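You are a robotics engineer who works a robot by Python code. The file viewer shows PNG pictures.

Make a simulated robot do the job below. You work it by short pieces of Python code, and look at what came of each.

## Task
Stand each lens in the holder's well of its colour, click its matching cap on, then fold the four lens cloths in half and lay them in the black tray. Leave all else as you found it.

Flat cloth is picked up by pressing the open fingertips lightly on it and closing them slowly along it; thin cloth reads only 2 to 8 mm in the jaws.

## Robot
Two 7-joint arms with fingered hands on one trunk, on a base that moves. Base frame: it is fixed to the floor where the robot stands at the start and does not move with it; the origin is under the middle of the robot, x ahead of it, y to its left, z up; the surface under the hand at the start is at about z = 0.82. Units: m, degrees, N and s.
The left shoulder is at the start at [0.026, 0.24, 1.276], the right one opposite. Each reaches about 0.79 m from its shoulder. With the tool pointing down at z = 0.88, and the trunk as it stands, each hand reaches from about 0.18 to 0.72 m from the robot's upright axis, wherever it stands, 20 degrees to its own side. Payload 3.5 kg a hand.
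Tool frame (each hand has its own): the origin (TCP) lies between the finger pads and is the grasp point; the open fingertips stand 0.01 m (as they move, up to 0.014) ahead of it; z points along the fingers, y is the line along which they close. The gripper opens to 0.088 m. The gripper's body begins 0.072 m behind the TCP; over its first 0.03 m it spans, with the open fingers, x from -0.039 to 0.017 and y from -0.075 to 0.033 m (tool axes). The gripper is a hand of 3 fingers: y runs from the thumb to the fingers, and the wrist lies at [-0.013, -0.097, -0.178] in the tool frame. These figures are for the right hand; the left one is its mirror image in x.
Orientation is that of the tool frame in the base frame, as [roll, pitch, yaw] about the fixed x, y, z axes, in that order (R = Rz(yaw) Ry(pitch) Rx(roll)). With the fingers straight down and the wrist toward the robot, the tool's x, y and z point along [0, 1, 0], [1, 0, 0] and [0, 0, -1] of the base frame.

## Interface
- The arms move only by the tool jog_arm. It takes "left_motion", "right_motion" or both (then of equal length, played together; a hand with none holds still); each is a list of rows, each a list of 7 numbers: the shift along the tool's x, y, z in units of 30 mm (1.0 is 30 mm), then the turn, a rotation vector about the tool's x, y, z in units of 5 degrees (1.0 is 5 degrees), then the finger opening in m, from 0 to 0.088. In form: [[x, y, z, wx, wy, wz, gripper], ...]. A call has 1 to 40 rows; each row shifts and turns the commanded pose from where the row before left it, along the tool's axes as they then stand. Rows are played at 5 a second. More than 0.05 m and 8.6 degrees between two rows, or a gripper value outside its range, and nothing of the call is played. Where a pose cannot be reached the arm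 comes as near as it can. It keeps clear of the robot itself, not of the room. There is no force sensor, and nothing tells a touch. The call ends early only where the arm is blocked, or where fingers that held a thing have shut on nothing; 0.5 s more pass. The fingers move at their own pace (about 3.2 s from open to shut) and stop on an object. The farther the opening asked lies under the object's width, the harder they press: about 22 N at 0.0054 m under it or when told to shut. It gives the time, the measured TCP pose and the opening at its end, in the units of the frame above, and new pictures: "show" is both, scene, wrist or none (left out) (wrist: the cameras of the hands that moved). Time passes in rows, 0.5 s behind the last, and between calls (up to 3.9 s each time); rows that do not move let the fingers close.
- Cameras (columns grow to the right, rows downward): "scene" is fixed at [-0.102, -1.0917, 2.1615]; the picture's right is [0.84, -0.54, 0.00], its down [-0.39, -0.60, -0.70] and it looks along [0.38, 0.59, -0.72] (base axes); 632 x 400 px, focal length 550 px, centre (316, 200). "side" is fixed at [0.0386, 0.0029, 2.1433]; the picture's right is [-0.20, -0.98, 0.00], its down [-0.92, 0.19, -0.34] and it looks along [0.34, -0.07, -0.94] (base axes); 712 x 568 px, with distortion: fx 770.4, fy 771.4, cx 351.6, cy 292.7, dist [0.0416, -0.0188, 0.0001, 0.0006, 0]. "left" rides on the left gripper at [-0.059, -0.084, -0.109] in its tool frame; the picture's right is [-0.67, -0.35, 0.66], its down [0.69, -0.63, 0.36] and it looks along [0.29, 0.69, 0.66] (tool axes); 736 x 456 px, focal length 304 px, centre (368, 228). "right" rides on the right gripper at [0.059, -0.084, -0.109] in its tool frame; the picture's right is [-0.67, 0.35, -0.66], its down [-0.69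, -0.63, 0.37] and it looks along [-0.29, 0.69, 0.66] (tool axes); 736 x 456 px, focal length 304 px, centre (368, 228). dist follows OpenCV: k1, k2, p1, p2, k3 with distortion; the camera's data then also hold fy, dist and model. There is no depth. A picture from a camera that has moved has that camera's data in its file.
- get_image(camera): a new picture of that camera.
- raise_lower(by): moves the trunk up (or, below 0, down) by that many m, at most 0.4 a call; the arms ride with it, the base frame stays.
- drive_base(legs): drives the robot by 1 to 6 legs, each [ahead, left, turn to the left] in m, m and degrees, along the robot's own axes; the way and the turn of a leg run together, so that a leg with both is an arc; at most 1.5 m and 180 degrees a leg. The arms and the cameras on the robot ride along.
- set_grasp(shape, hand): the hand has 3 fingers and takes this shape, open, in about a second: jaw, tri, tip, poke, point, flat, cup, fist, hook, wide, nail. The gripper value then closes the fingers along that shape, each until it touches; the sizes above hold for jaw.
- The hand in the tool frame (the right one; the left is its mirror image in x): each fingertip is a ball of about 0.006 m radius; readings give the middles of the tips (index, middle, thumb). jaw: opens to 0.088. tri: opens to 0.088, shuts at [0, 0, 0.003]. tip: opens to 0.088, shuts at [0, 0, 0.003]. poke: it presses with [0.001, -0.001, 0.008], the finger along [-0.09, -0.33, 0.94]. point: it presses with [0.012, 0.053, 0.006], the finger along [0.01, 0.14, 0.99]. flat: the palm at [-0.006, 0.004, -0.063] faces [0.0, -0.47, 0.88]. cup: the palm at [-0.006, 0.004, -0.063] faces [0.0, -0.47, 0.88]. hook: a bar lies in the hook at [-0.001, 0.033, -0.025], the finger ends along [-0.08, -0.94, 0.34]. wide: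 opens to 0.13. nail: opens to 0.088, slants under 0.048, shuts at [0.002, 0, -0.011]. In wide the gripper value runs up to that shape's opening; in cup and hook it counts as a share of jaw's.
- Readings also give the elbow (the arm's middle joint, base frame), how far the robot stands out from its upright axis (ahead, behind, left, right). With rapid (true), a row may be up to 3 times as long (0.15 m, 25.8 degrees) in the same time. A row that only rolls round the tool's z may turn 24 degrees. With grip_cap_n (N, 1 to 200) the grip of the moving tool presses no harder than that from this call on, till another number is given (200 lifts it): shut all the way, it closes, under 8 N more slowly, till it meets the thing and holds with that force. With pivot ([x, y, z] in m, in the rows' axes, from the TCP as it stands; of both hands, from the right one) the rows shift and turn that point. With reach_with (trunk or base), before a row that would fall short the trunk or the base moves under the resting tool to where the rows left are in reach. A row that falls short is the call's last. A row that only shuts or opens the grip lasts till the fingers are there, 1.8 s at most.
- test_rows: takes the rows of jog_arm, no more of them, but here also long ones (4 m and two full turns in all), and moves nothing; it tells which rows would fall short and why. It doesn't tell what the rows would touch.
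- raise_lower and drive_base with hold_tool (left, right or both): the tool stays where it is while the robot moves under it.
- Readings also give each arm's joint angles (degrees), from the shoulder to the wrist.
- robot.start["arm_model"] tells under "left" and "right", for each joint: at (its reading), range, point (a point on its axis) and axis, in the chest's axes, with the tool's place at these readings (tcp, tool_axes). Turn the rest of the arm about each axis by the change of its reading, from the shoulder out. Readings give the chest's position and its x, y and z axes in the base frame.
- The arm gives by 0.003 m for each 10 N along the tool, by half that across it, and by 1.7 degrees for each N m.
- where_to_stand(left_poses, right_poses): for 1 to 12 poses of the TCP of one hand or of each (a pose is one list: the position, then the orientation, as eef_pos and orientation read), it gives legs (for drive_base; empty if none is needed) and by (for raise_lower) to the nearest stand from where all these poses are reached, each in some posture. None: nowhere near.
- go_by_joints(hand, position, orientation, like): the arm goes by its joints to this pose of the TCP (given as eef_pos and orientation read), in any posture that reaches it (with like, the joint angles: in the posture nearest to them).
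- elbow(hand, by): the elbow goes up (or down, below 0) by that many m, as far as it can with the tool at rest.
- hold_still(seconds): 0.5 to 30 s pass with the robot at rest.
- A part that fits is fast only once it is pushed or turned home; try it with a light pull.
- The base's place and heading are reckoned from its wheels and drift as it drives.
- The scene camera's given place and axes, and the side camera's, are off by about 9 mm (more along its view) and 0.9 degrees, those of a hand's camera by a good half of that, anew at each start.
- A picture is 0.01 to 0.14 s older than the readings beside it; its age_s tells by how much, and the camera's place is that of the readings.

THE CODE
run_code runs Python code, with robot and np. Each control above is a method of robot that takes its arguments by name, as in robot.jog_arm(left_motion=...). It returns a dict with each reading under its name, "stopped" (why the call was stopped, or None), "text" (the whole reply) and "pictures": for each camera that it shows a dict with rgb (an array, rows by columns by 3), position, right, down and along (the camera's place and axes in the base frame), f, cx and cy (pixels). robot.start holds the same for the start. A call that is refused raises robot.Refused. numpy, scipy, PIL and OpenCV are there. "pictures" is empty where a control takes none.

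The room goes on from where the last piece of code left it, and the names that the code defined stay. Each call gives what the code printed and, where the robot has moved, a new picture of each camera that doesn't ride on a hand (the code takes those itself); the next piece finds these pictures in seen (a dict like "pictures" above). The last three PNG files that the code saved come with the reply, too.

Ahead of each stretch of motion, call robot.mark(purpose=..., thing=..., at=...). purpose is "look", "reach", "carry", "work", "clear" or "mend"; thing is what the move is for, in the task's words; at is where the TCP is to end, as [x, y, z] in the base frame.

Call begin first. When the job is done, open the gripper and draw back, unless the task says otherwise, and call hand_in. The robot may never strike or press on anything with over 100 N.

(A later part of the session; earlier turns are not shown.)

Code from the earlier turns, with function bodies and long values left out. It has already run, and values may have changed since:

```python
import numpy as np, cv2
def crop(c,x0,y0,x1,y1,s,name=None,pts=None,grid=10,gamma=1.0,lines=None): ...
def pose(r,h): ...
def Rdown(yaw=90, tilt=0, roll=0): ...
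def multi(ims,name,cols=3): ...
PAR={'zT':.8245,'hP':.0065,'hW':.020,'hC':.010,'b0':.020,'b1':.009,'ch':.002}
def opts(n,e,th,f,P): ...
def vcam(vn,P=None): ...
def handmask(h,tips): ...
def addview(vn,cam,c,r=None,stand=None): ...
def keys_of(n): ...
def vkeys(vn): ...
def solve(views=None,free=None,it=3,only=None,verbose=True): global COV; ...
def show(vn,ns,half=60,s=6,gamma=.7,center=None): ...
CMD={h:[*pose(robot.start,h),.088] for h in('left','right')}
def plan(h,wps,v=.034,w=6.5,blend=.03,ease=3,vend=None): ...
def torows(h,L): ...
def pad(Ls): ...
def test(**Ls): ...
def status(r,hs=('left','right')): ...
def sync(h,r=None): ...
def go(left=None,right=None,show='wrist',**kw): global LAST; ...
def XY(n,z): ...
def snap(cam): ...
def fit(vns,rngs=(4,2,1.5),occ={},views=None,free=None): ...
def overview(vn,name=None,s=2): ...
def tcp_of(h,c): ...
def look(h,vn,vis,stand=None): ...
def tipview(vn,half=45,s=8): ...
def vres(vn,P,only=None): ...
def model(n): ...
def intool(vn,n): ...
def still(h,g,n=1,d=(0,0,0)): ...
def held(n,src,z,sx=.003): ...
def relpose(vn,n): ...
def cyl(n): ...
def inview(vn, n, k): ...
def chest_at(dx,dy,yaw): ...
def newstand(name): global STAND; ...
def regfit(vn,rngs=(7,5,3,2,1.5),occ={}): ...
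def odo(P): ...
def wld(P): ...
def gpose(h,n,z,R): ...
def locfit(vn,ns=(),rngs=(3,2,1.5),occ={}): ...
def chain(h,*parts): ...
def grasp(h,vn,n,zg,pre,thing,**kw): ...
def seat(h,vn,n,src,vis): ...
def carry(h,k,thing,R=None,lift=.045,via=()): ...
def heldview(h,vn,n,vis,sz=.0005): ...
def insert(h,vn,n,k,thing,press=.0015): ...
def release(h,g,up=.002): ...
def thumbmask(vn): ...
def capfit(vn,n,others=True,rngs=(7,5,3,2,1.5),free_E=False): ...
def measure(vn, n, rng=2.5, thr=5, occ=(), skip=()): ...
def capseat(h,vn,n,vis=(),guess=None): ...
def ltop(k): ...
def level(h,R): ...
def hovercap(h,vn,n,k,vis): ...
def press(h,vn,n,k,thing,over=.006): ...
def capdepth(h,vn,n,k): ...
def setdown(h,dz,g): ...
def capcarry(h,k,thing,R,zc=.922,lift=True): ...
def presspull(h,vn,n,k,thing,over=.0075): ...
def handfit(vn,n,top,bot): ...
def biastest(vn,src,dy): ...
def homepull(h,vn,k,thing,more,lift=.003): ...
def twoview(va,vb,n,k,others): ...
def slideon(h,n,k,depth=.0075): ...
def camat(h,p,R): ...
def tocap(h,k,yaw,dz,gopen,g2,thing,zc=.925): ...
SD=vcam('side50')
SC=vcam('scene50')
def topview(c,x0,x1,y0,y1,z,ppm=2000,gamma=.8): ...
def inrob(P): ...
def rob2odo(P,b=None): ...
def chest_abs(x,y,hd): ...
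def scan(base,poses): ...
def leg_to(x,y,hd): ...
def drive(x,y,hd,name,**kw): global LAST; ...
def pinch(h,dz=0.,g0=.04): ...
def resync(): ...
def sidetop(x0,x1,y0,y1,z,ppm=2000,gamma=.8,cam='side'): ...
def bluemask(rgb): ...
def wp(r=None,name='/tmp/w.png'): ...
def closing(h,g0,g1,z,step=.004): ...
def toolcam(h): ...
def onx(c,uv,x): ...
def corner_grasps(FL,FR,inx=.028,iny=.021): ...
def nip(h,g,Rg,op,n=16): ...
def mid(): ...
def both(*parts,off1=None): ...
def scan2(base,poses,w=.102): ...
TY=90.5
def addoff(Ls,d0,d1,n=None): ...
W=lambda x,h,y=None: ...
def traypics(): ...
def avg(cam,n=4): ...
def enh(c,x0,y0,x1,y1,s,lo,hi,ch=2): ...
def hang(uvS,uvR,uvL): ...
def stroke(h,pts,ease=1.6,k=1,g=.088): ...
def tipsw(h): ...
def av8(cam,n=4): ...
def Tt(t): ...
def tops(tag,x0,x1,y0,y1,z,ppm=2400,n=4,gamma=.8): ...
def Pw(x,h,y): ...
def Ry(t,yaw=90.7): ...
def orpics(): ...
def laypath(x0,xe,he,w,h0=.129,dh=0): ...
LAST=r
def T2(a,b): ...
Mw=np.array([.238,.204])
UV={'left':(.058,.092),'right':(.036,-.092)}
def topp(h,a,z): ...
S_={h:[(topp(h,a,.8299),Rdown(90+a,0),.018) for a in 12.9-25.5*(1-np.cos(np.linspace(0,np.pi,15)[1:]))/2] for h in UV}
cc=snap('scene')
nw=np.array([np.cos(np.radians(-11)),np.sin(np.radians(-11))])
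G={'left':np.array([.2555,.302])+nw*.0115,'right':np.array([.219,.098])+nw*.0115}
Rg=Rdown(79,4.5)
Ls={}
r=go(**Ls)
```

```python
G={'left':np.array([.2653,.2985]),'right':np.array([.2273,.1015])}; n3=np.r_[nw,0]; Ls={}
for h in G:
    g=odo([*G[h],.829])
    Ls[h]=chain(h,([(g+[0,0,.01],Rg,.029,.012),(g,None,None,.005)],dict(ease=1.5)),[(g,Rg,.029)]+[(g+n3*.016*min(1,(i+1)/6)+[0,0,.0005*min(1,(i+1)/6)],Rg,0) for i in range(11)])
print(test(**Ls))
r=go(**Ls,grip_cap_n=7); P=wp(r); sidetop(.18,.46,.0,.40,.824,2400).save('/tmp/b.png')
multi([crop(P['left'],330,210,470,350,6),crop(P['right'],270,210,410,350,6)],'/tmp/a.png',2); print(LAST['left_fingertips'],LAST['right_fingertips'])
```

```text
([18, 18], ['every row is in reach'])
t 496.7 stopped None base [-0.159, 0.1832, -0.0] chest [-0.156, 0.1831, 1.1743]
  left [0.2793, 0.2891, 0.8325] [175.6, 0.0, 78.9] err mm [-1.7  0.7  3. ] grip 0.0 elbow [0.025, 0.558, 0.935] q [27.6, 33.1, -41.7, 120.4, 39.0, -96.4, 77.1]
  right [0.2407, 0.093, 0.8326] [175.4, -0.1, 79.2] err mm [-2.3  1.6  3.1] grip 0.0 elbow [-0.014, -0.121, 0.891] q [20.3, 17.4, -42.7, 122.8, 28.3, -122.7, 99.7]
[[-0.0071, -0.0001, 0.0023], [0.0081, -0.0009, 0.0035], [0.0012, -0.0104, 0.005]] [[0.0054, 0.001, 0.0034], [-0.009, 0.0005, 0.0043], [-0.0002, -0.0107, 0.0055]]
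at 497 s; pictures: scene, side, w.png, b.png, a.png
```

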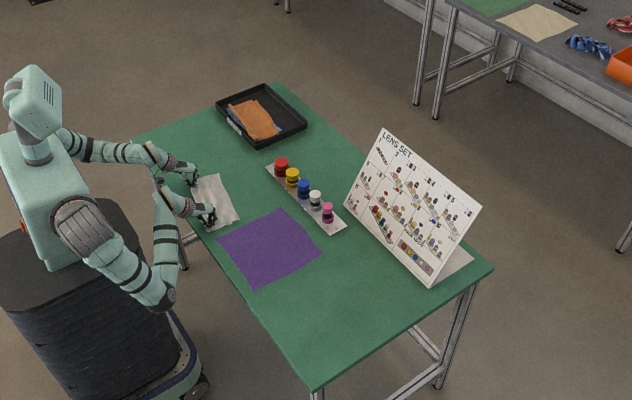

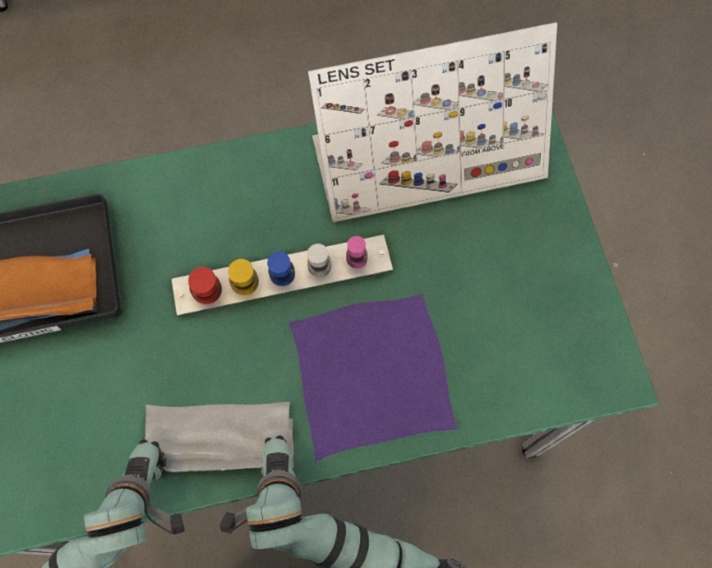

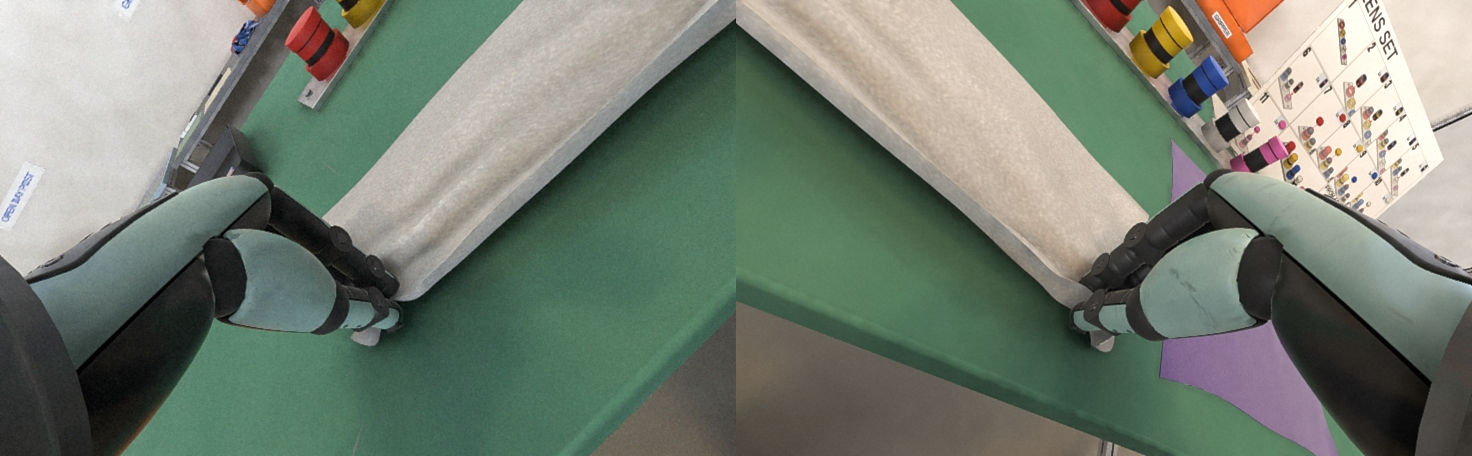

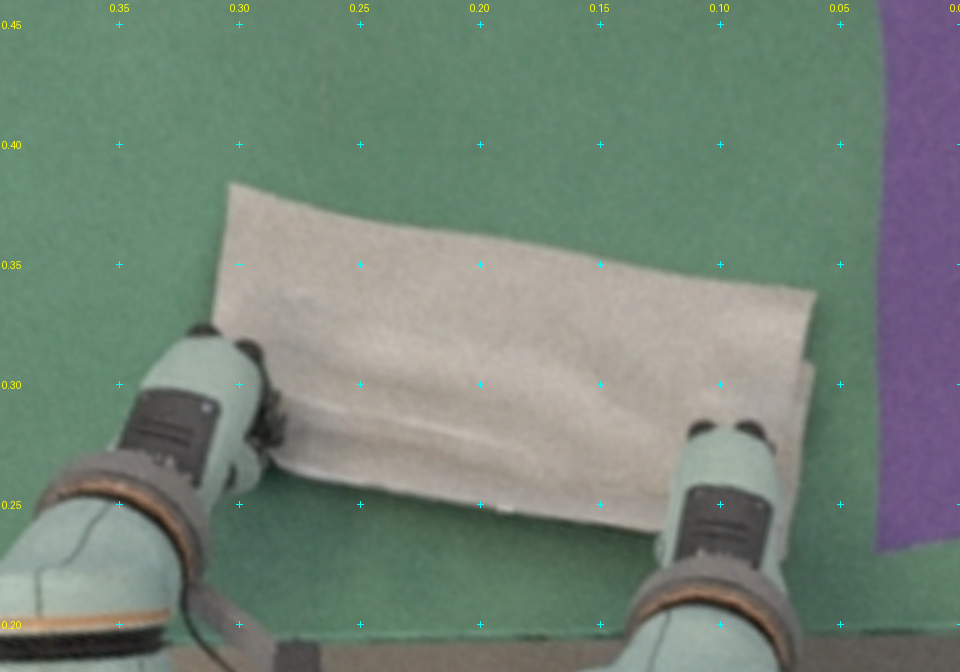

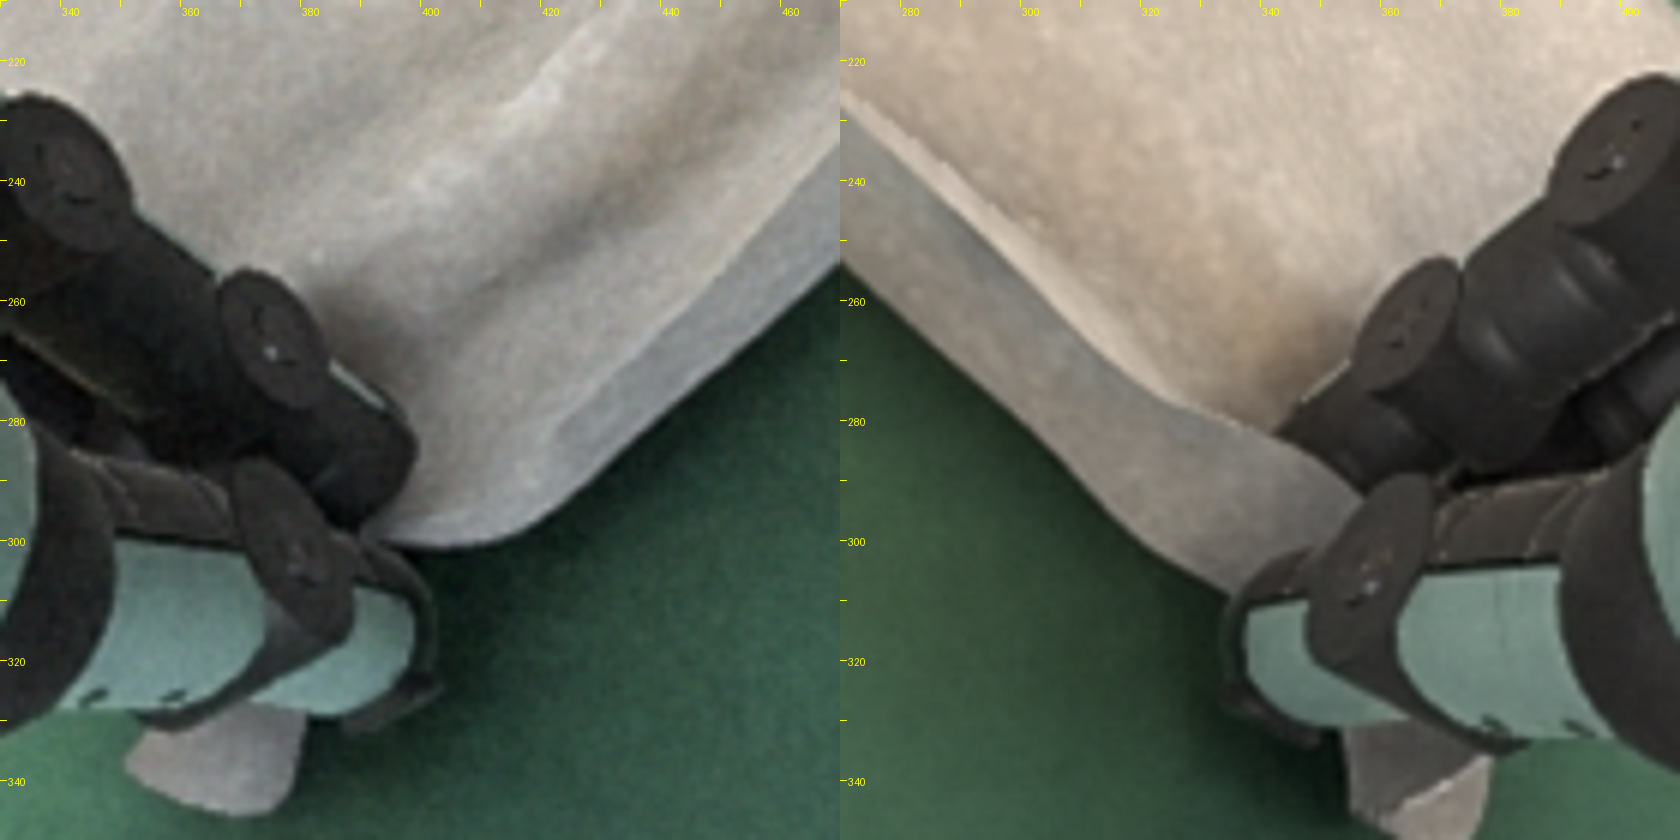

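```python
robot.mark(purpose='carry',thing='white lens cloth',at=[0.71,0.489,0.85])
off=mid(); c=CMD['mid'][0].copy(); w=np.linalg.norm(off['left'][0]); print(c,w,off['left'][0])
Ls=both(([(c+[0,0,.012],Ry(4.5,79),0,.006),(c+n3*.012+[0,0,.05],Ry(5,80),0,.012)],dict(ease=2)),off1={'left':[w,0,0],'right':[-w,0,0]})
r=go(**Ls); wp(r)
cc=snap('scene'); crop(cc,165,145,260,240,9,name='/tmp/c.png')
```

```text
[0.262  0.1899 0.8295] 0.10031575150493563 [ 0.1003 -0.0001 -0.    ]
t 498.9 stopped None base [-0.159, 0.1832, -0.0] chest [-0.1524, 0.1828, 1.1745]
  left [0.2917, 0.2871, 0.8795] [175.2, 0.2, 80.0] err mm [0.5 0.7 0. ] grip 0.0 elbow [0.047, 0.549, 0.944] q [31.9, 31.9, -37.6, 123.7, 47.5, -107.1, 80.9]
  right [0.2568, 0.0897, 0.8799] [174.9, 0.1, 80.0] err mm [0.4 0.8 0.4] grip 0.0 elbow [0.001, -0.097, 0.892] q [23.0, 12.7, -36.1, 126.2, 34.5, -132.6, 96.7]
at 499 s; pictures: scene, side, w.png, c.png
```

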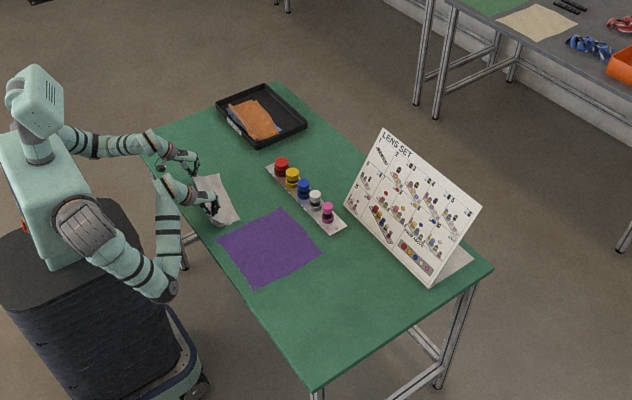

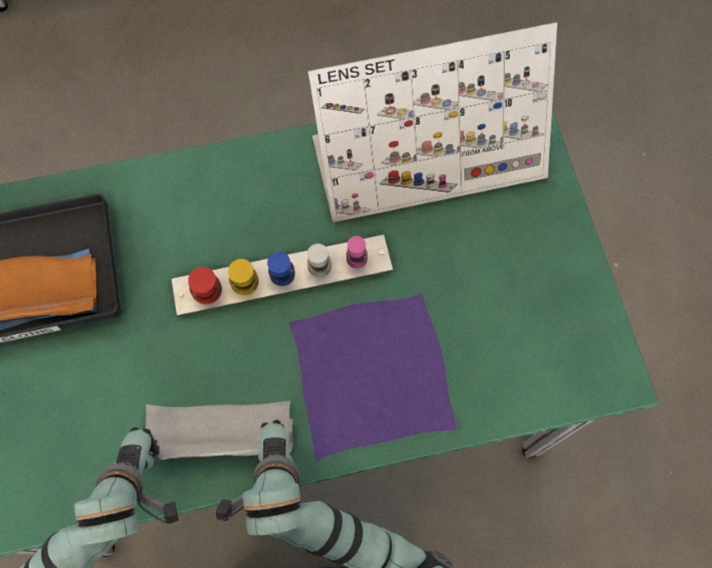

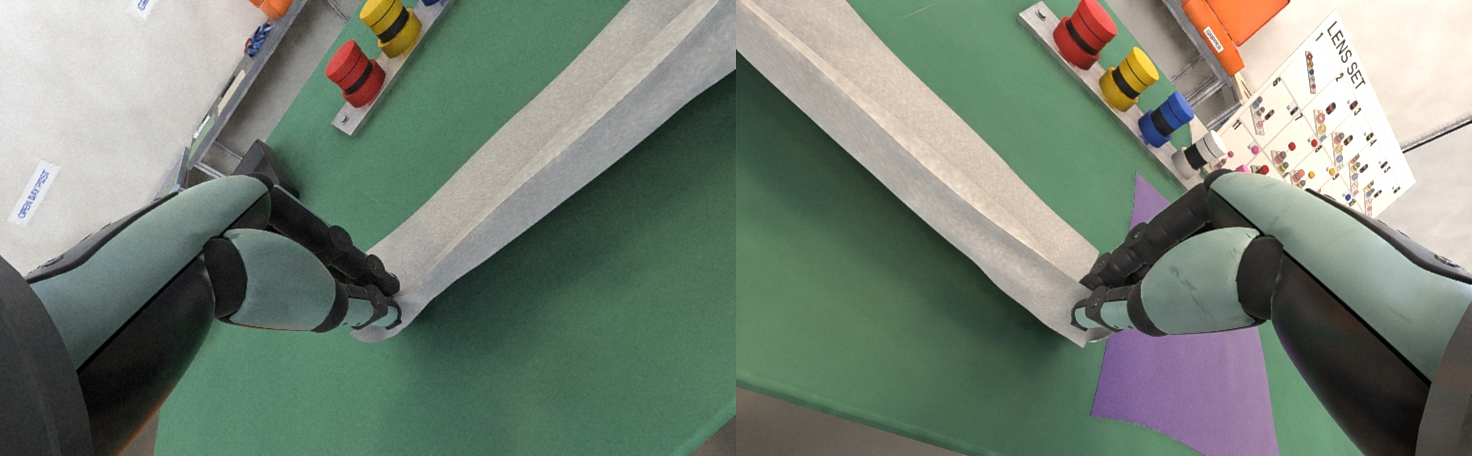

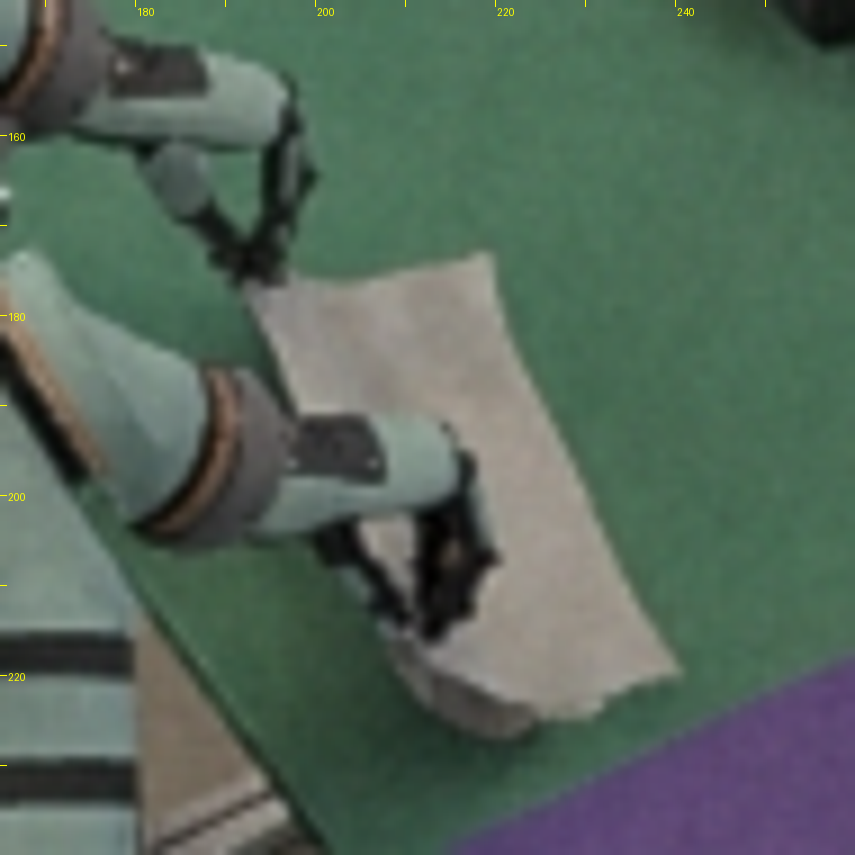

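```python
mid(); c=CMD['mid'][0].copy()
Ls=both(([(np.array([.282,c[1]+.002,.93]),Ry(6,84),0,.013),(np.array([.305,c[1]+.006,.975]),Ry(9,88),0,.015),(np.array([.375,.201,1.003]),Ry(16,TY),0,.018)],dict(ease=2.5)))
print(test(**Ls))
r=go(**Ls); P=wp(r); cs,cc=snap('side'),snap('scene')
multi([crop(cs,90,330,320,480,4),crop(cc,170,110,270,215,7,gamma=.9)],'/tmp/o.png',2)
multi([crop(P['left'],360,230,620,456,3),crop(P['right'],130,230,400,456,3)],'/tmp/a.png',2)
```

```text
([14, 14], ['every row is in reach'])
t 502.2 stopped None base [-0.159, 0.1832, -0.0] chest [-0.1513, 0.1827, 1.1745]
  left [0.3751, 0.3026, 1.0031] [164.3, 0.1, 90.4] err mm [1.  1.3 0.1] grip 0.0 elbow [0.114, 0.519, 0.986] q [46.5, 28.3, -27.9, 119.0, 51.5, -120.2, 87.8]
  right [0.3767, 0.1019, 1.0035] [164.2, 0.1, 90.5] err mm [0.8 1.2 0.5] grip 0.0 elbow [0.115, -0.099, 0.967] q [46.7, 17.2, -26.7, 115.4, 44.4, -122.8, 83.2]
at 505 s; pictures: scene, side, w.png, o.png, a.png
```

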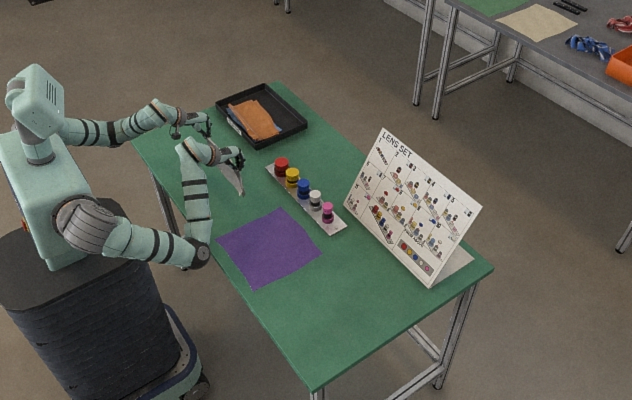

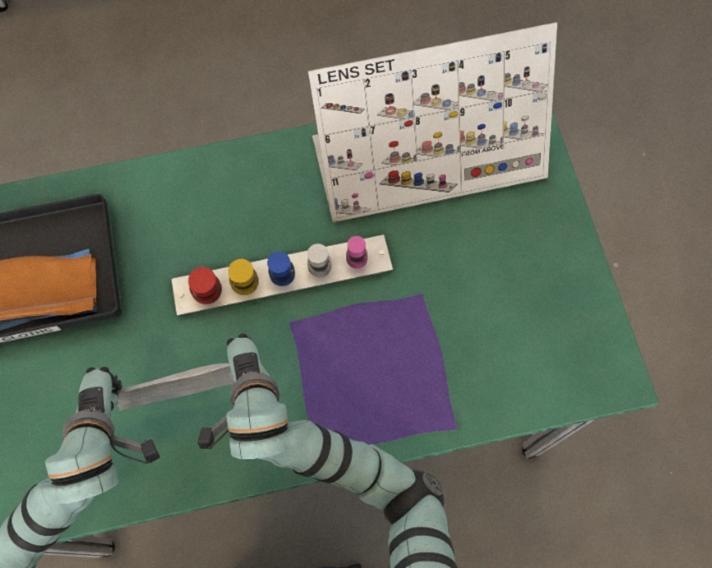

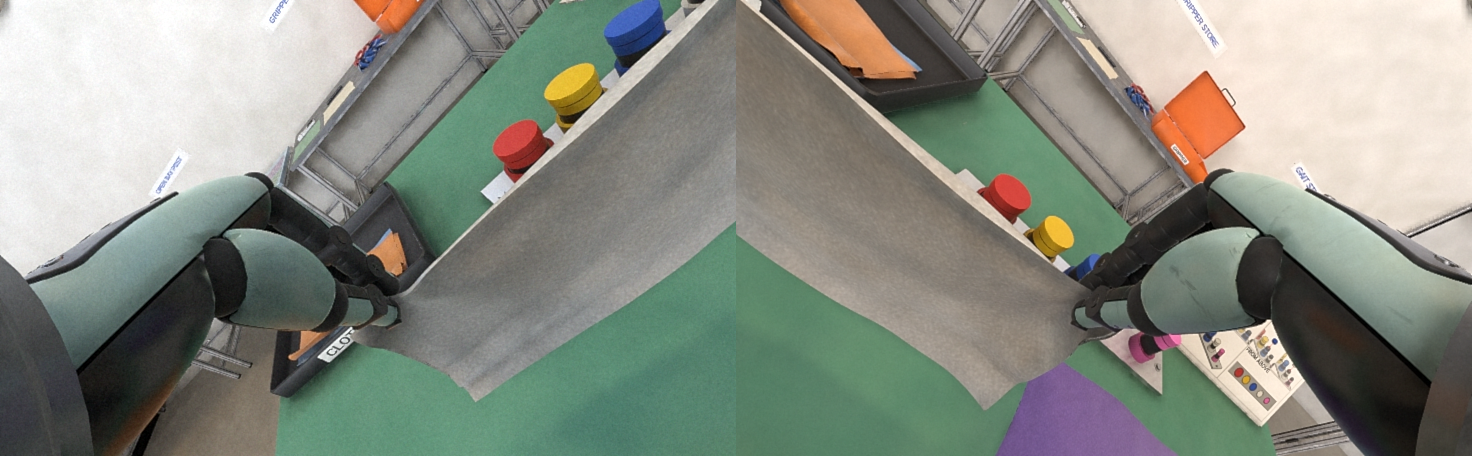

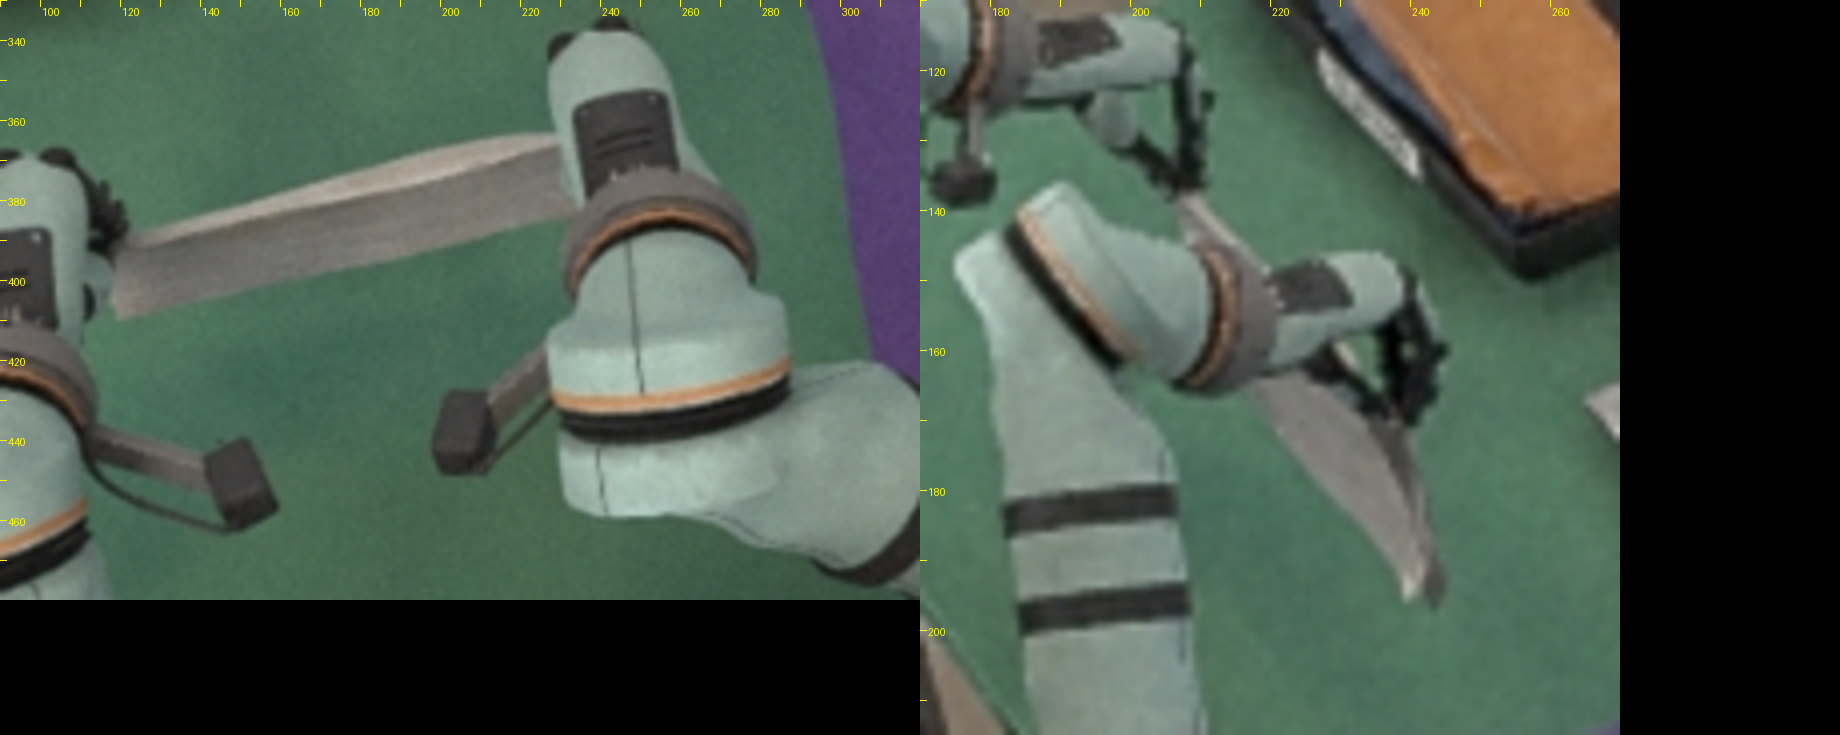

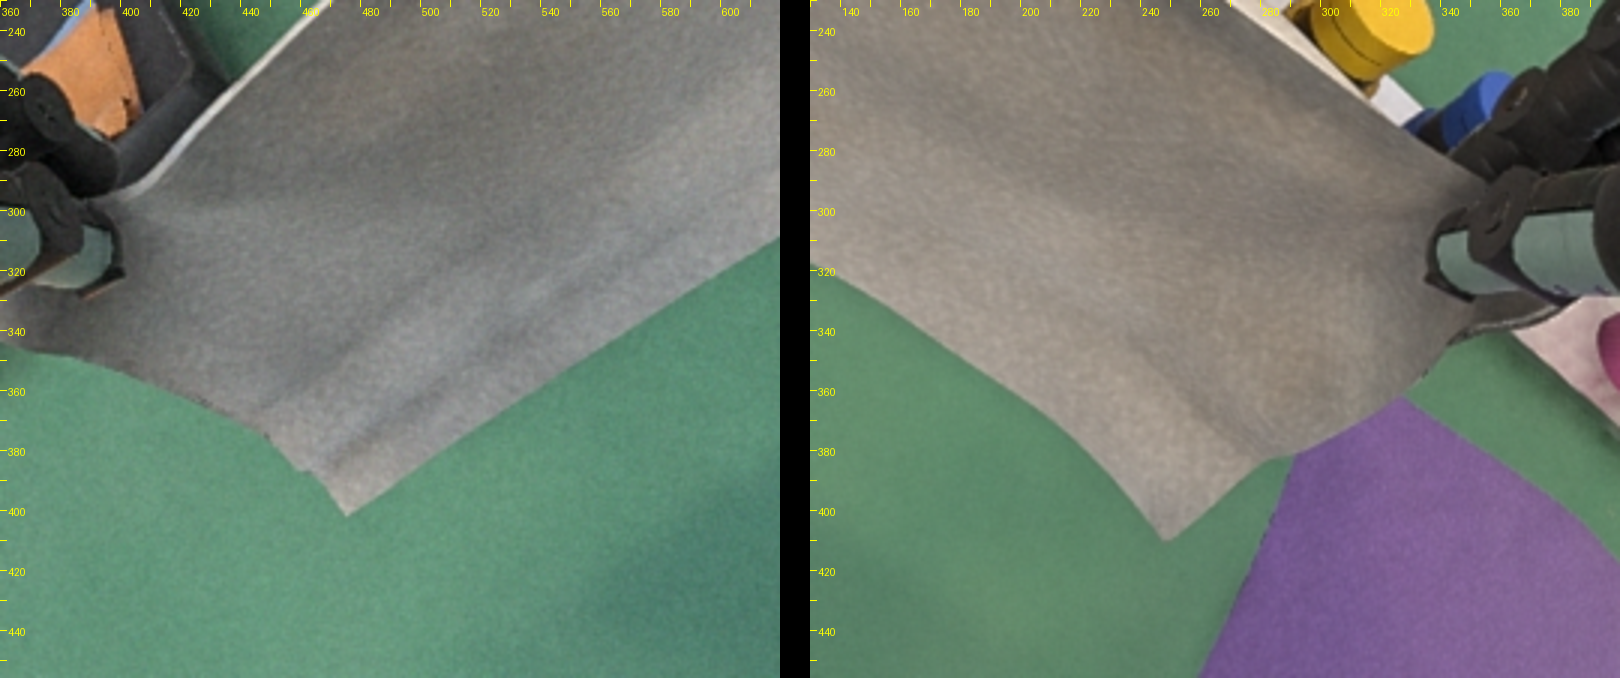

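```python
look('left','hL4',[]); look('right','hR4',[]); vl,vr=vcam('hL4'),vcam('hR4')
pr=wld(pose(LAST,'right')[0]); pl=wld(pose(LAST,'left')[0])
for nm,a,b,p in(('near L',(vl,(475.5,402)),(SD,(119,410)),pl),('near R',(vr,(248.5,410)),(SC,(240,195.8)),pr)):
    P,e=T2(a,b); print(nm,P,P-p,e)
r=drive(-.025,.462,0,'F')
for h in('left','right'): CMD[h][2]=0
wp(); tops('f1',.50,.82,.30,.70,.851,ppm=1800,n=1); traypics()
```

```text
hL4 tcp [0.375  0.3025 1.0031] minus cmd mm [0.8 1.2 0.1] deg [-0.14  0.26 -0.12]
hR4 tcp [0.3764 0.1019 1.0031] minus cmd mm [0.5 1.2 0.1] deg [-0.09  0.2  -0.02]
near L [0.3668 0.3333 0.8907] [-0.0083  0.0237 -0.1124] [1.2 0.5]
near R [0.3628 0.0907 0.8938] [-0.0139 -0.0182 -0.1097] [5.5 0.8]
t 513.4 stopped None base [-0.0243, 0.4594, -0.3] chest [-0.0172, 0.4631, 1.1745]
  left [0.5099, 0.5801, 1.0026] [164.3, 0.2, 90.1] err mm [0. 0. 0.] grip 0.0 elbow [0.249, 0.797, 0.986] q [46.5, 28.4, -27.9, 119.0, 51.5, -120.1, 87.8]
  right [0.5101, 0.3795, 1.0026] [164.2, 0.2, 90.1] err mm [0. 0. 0.] grip 0.0 elbow [0.246, 0.179, 0.967] q [46.6, 17.2, -26.8, 115.4, 44.3, -122.7, 83.2]
f1l tcp [0.509 0.579 1.003] minus cmd mm [-0.9 -1.1  0.4] deg [ 0.06 -0.04 -0.04]
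f1r tcp [0.5093 0.3782 1.0031] minus cmd mm [-0.8 -1.3  0.5] deg [ 0.12 -0.    0.08]
at 515 s; pictures: scene, side, w.png, top.png, tr.png
```

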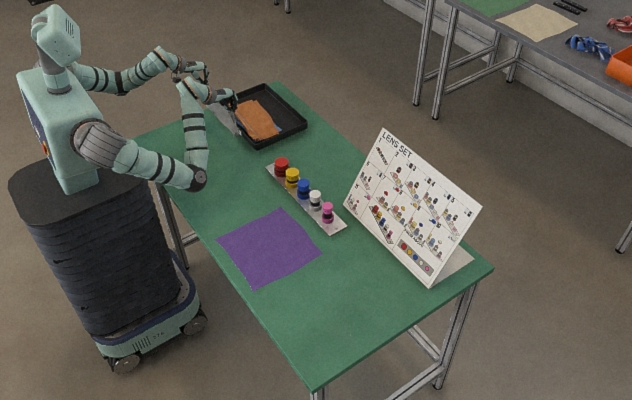

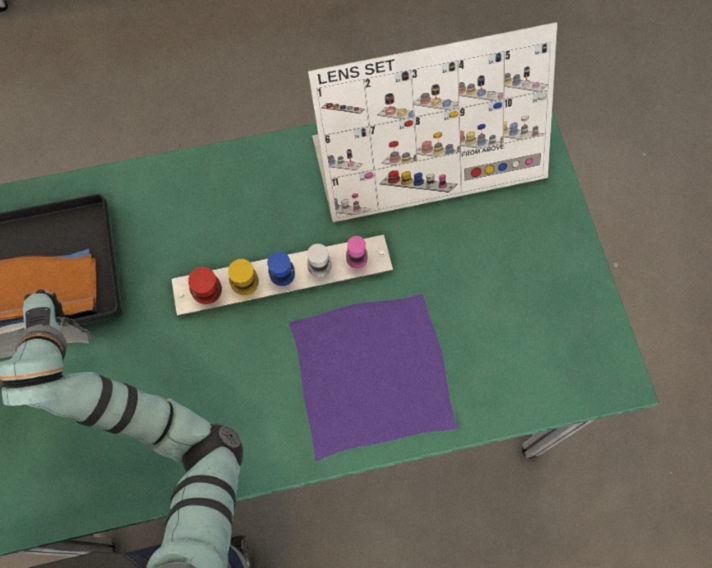

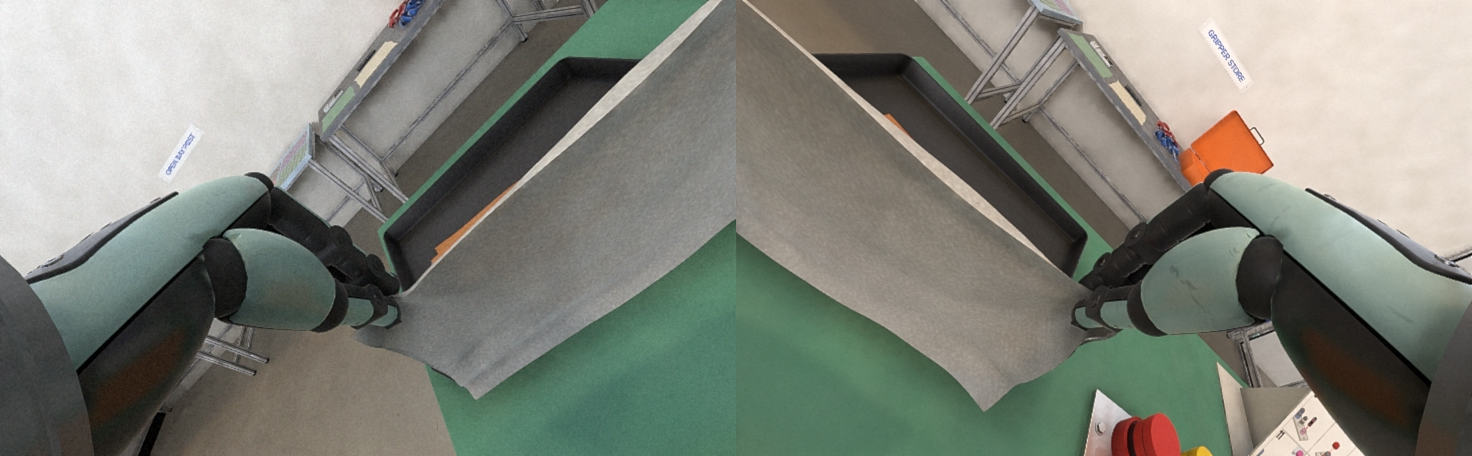

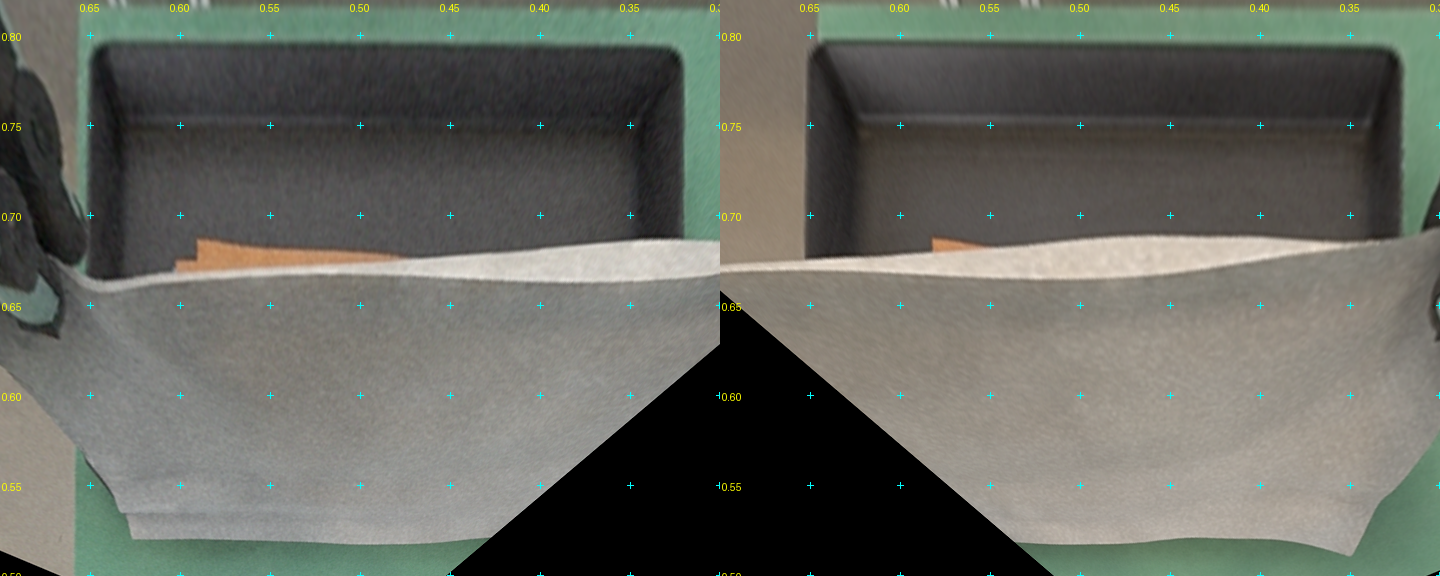

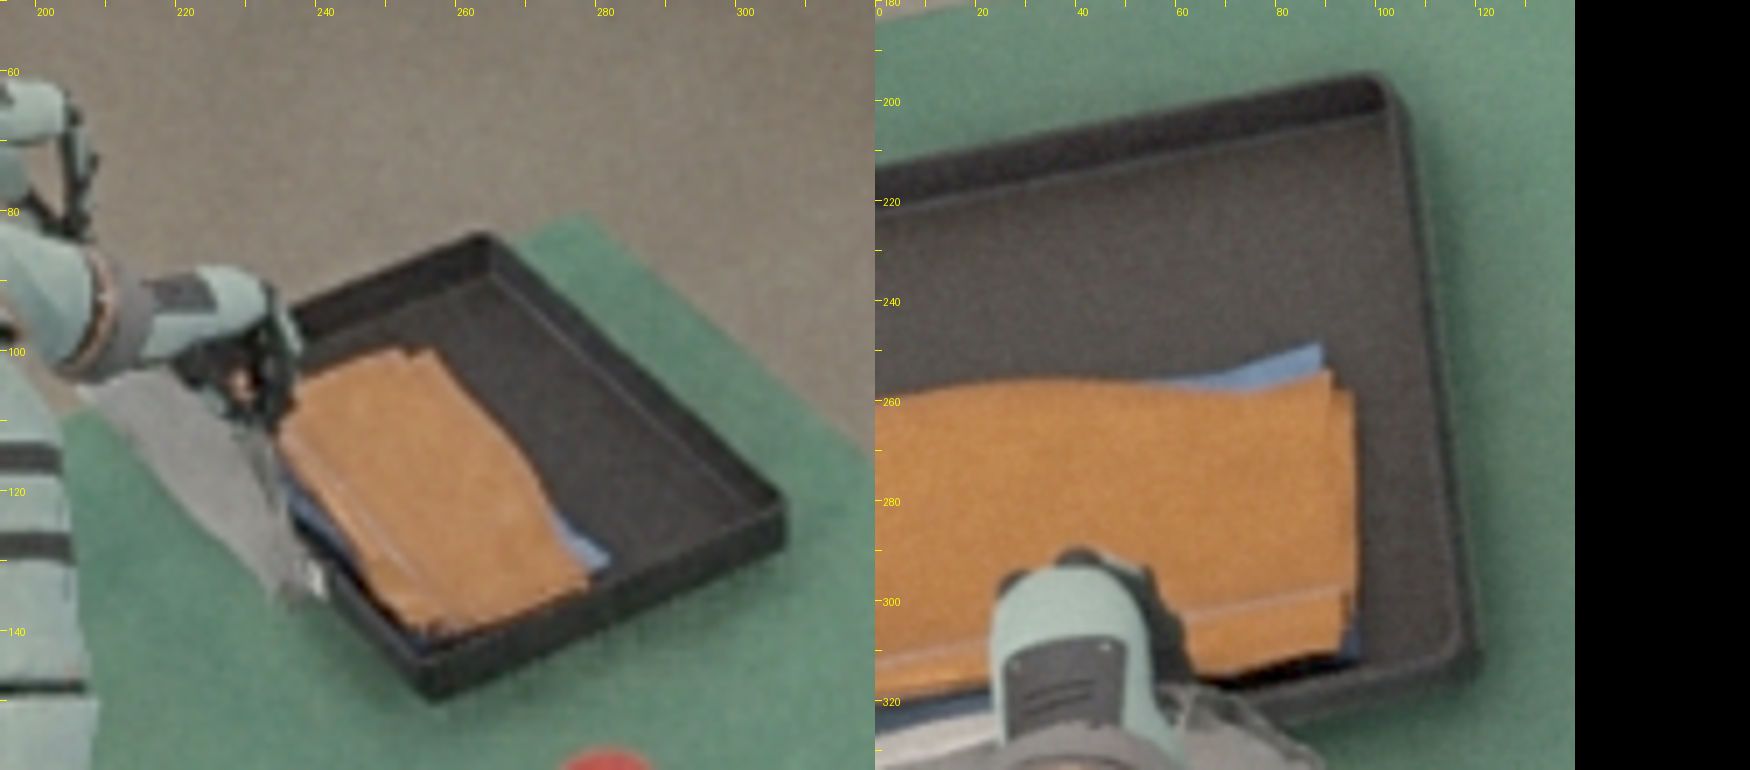

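```python
ims=[topview(vcam(v),.72,.82,.30,.70,.851,3600) for v in('hL2','f1l','hR2','f1r')]
multi(ims,'/tmp/a.png',1)
```

```text
at 515 s; pictures: a.png
```

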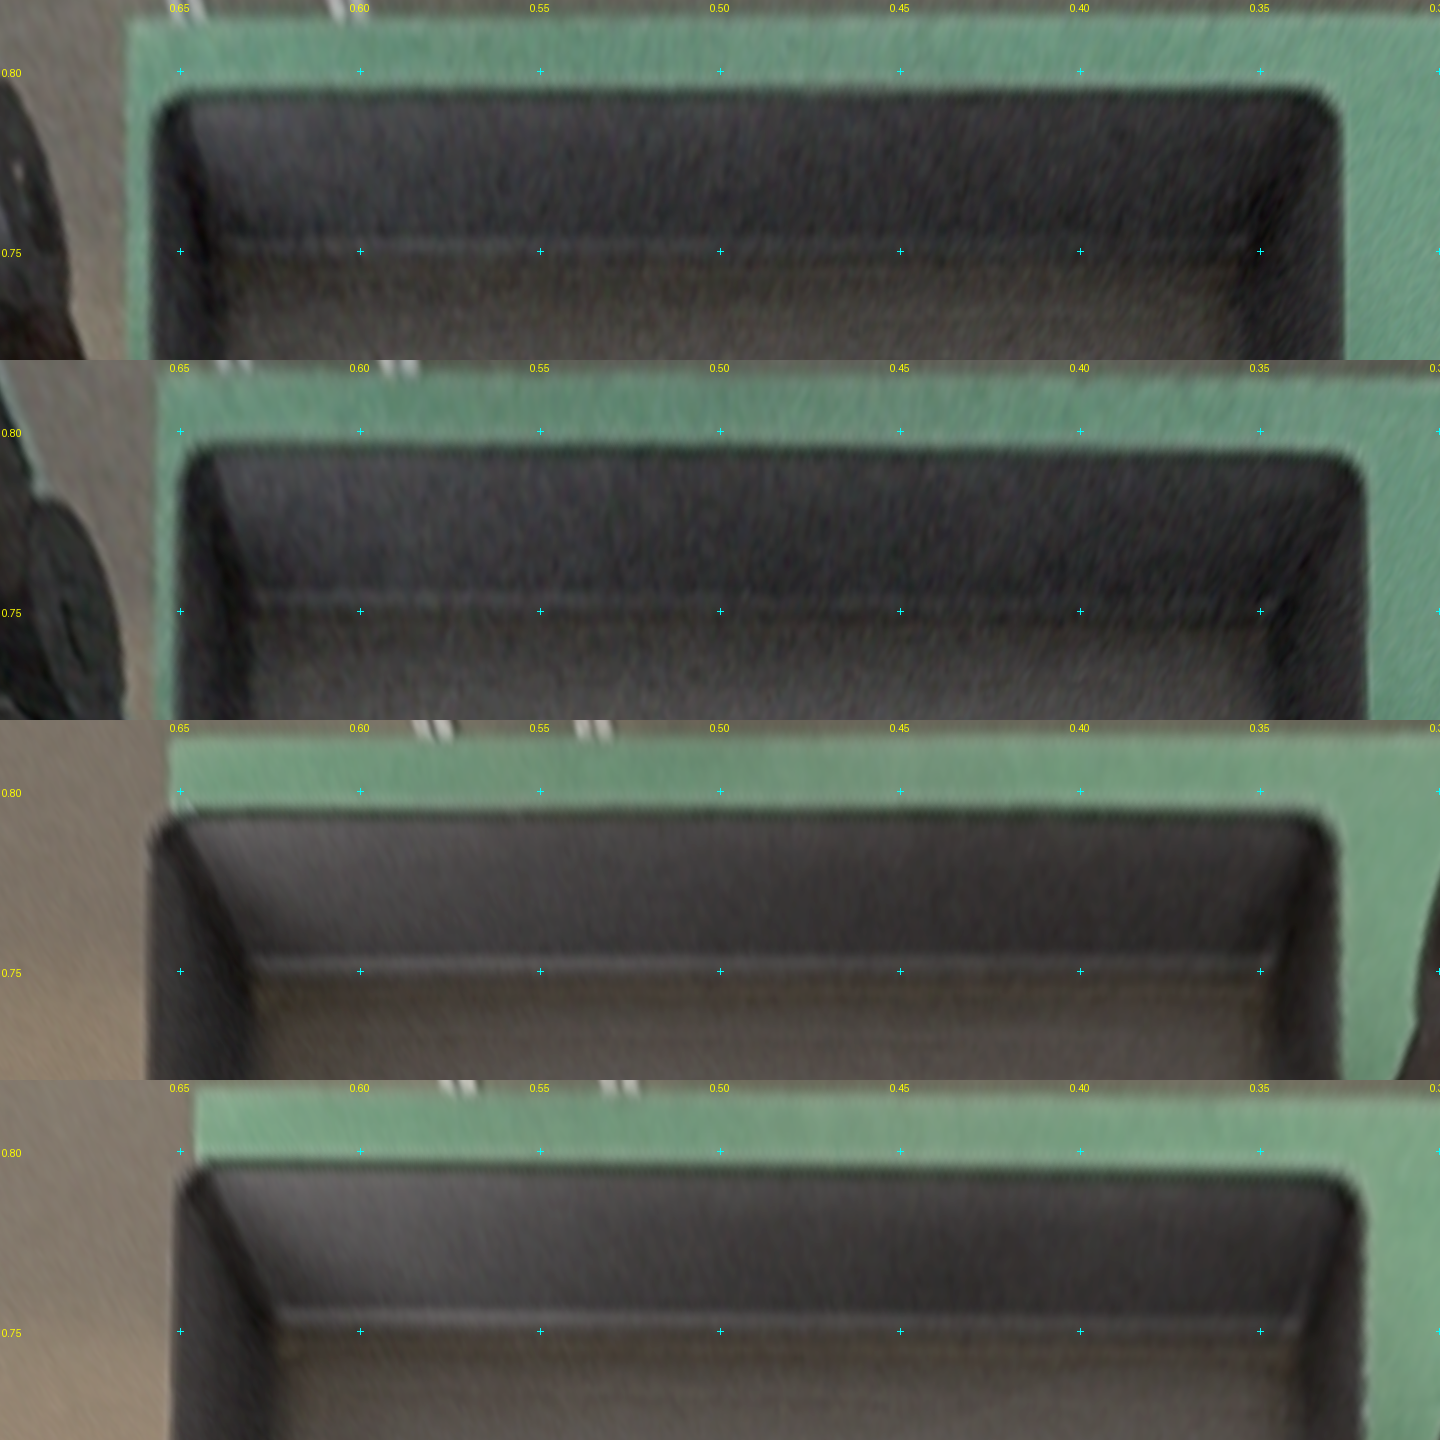

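```python
PAR['SF1']=.0142; PAR['SF0']=-.0005; YC=.494; TY=89.8
resync(); off=mid(); w=np.linalg.norm(off['left'][0]); print(CMD['mid'][0],w)
def fwdlay(x0,xe,te,he,hs=.0):
    return both(([(W(x0-.012,.158),Tt(16),0,.016),(W(x0+.006,.126+hs),Tt(15),0,.012),(W(x0+.045,.10+hs),Tt(14),0,.012),(W(xe-.058,.068+hs*.6),Tt(te-2),0,.012),(W(xe-.024,.042+hs*.4),Tt(te),0,.01),(W(xe,he),Tt(te),0,.008)],dict(ease=2)),off1={'left':[w,0,0],'right':[-w,0,0]})
for xe,te in((.70,10),(.71,15),(.72,15),(.72,20),(.73,20),(.73,25),(.74,30)):
    print(xe,te,test(**fwdlay(.585,xe,te,.022,.004)))
```

```text
[0.5095 0.4791 1.003 ] 0.10076703372812676
0.7 10 ([24, 24], ['every row is in reach'])
0.71 15 ([25, 25], ['every row is in reach'])
0.72 15 ([25, 25], ['every row is in reach'])
0.72 20 ([25, 25], ['every row is in reach'])
0.73 20 ([26, 26], ['every row is in reach'])
0.73 25 ([26, 26], ['every row is in reach'])
0.74 30 ([27, 27], ['right hand would fall short: row 27 (row 27: the arm is stretched; short by 0.004 m and 0.0 degrees; the last pose is in reach with the trunk moved by -0.1 m; with reach_with the robot looks for a place from which the rows are in reach)'])
at 515 s; pictures: scene, side
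```

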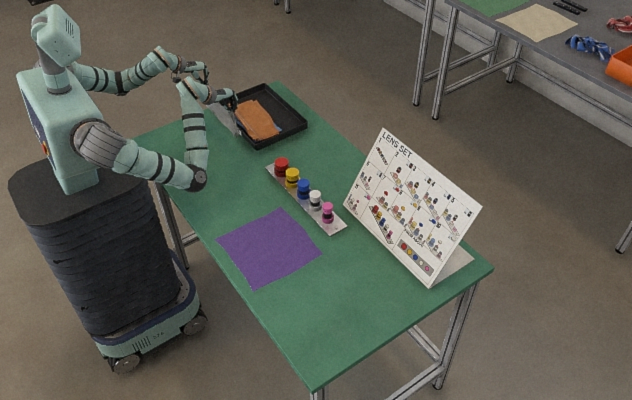

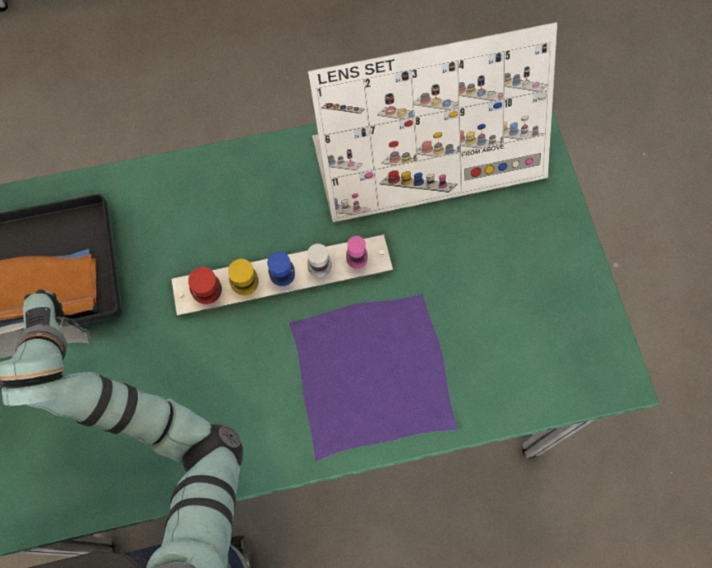

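```python
robot.mark(purpose='carry',thing='white lens cloth',at=[0.722,0.48,0.846])
Ls=fwdlay(.594,.722,16,.021,.004); print(test(**Ls))
r=go(**Ls); wp(r); traypics()
```

```text
([26, 26], ['every row is in reach'])
t 521.5 stopped None base [-0.0244, 0.4592, -0.3] chest [-0.0168, 0.4621, 1.1745]
  left [0.7226, 0.5799, 0.8457] [164.0, -0.2, 89.9] err mm [-0.3 -0.7  0.2] grip 0.0 elbow [0.313, 0.691, 1.053] q [68.3, 14.4, -42.1, 33.5, 26.7, -42.4, 55.8]
  right [0.7237, 0.3791, 0.845] [163.9, 0.1, 90.0] err mm [ 1.6  0.1 -0.5] grip 0.0 elbow [0.315, 0.291, 1.081] q [76.2, 4.5, -42.3, 14.4, 24.4, -33.7, 53.7]
at 521 s; pictures: scene, side, w.png, tr.png
```

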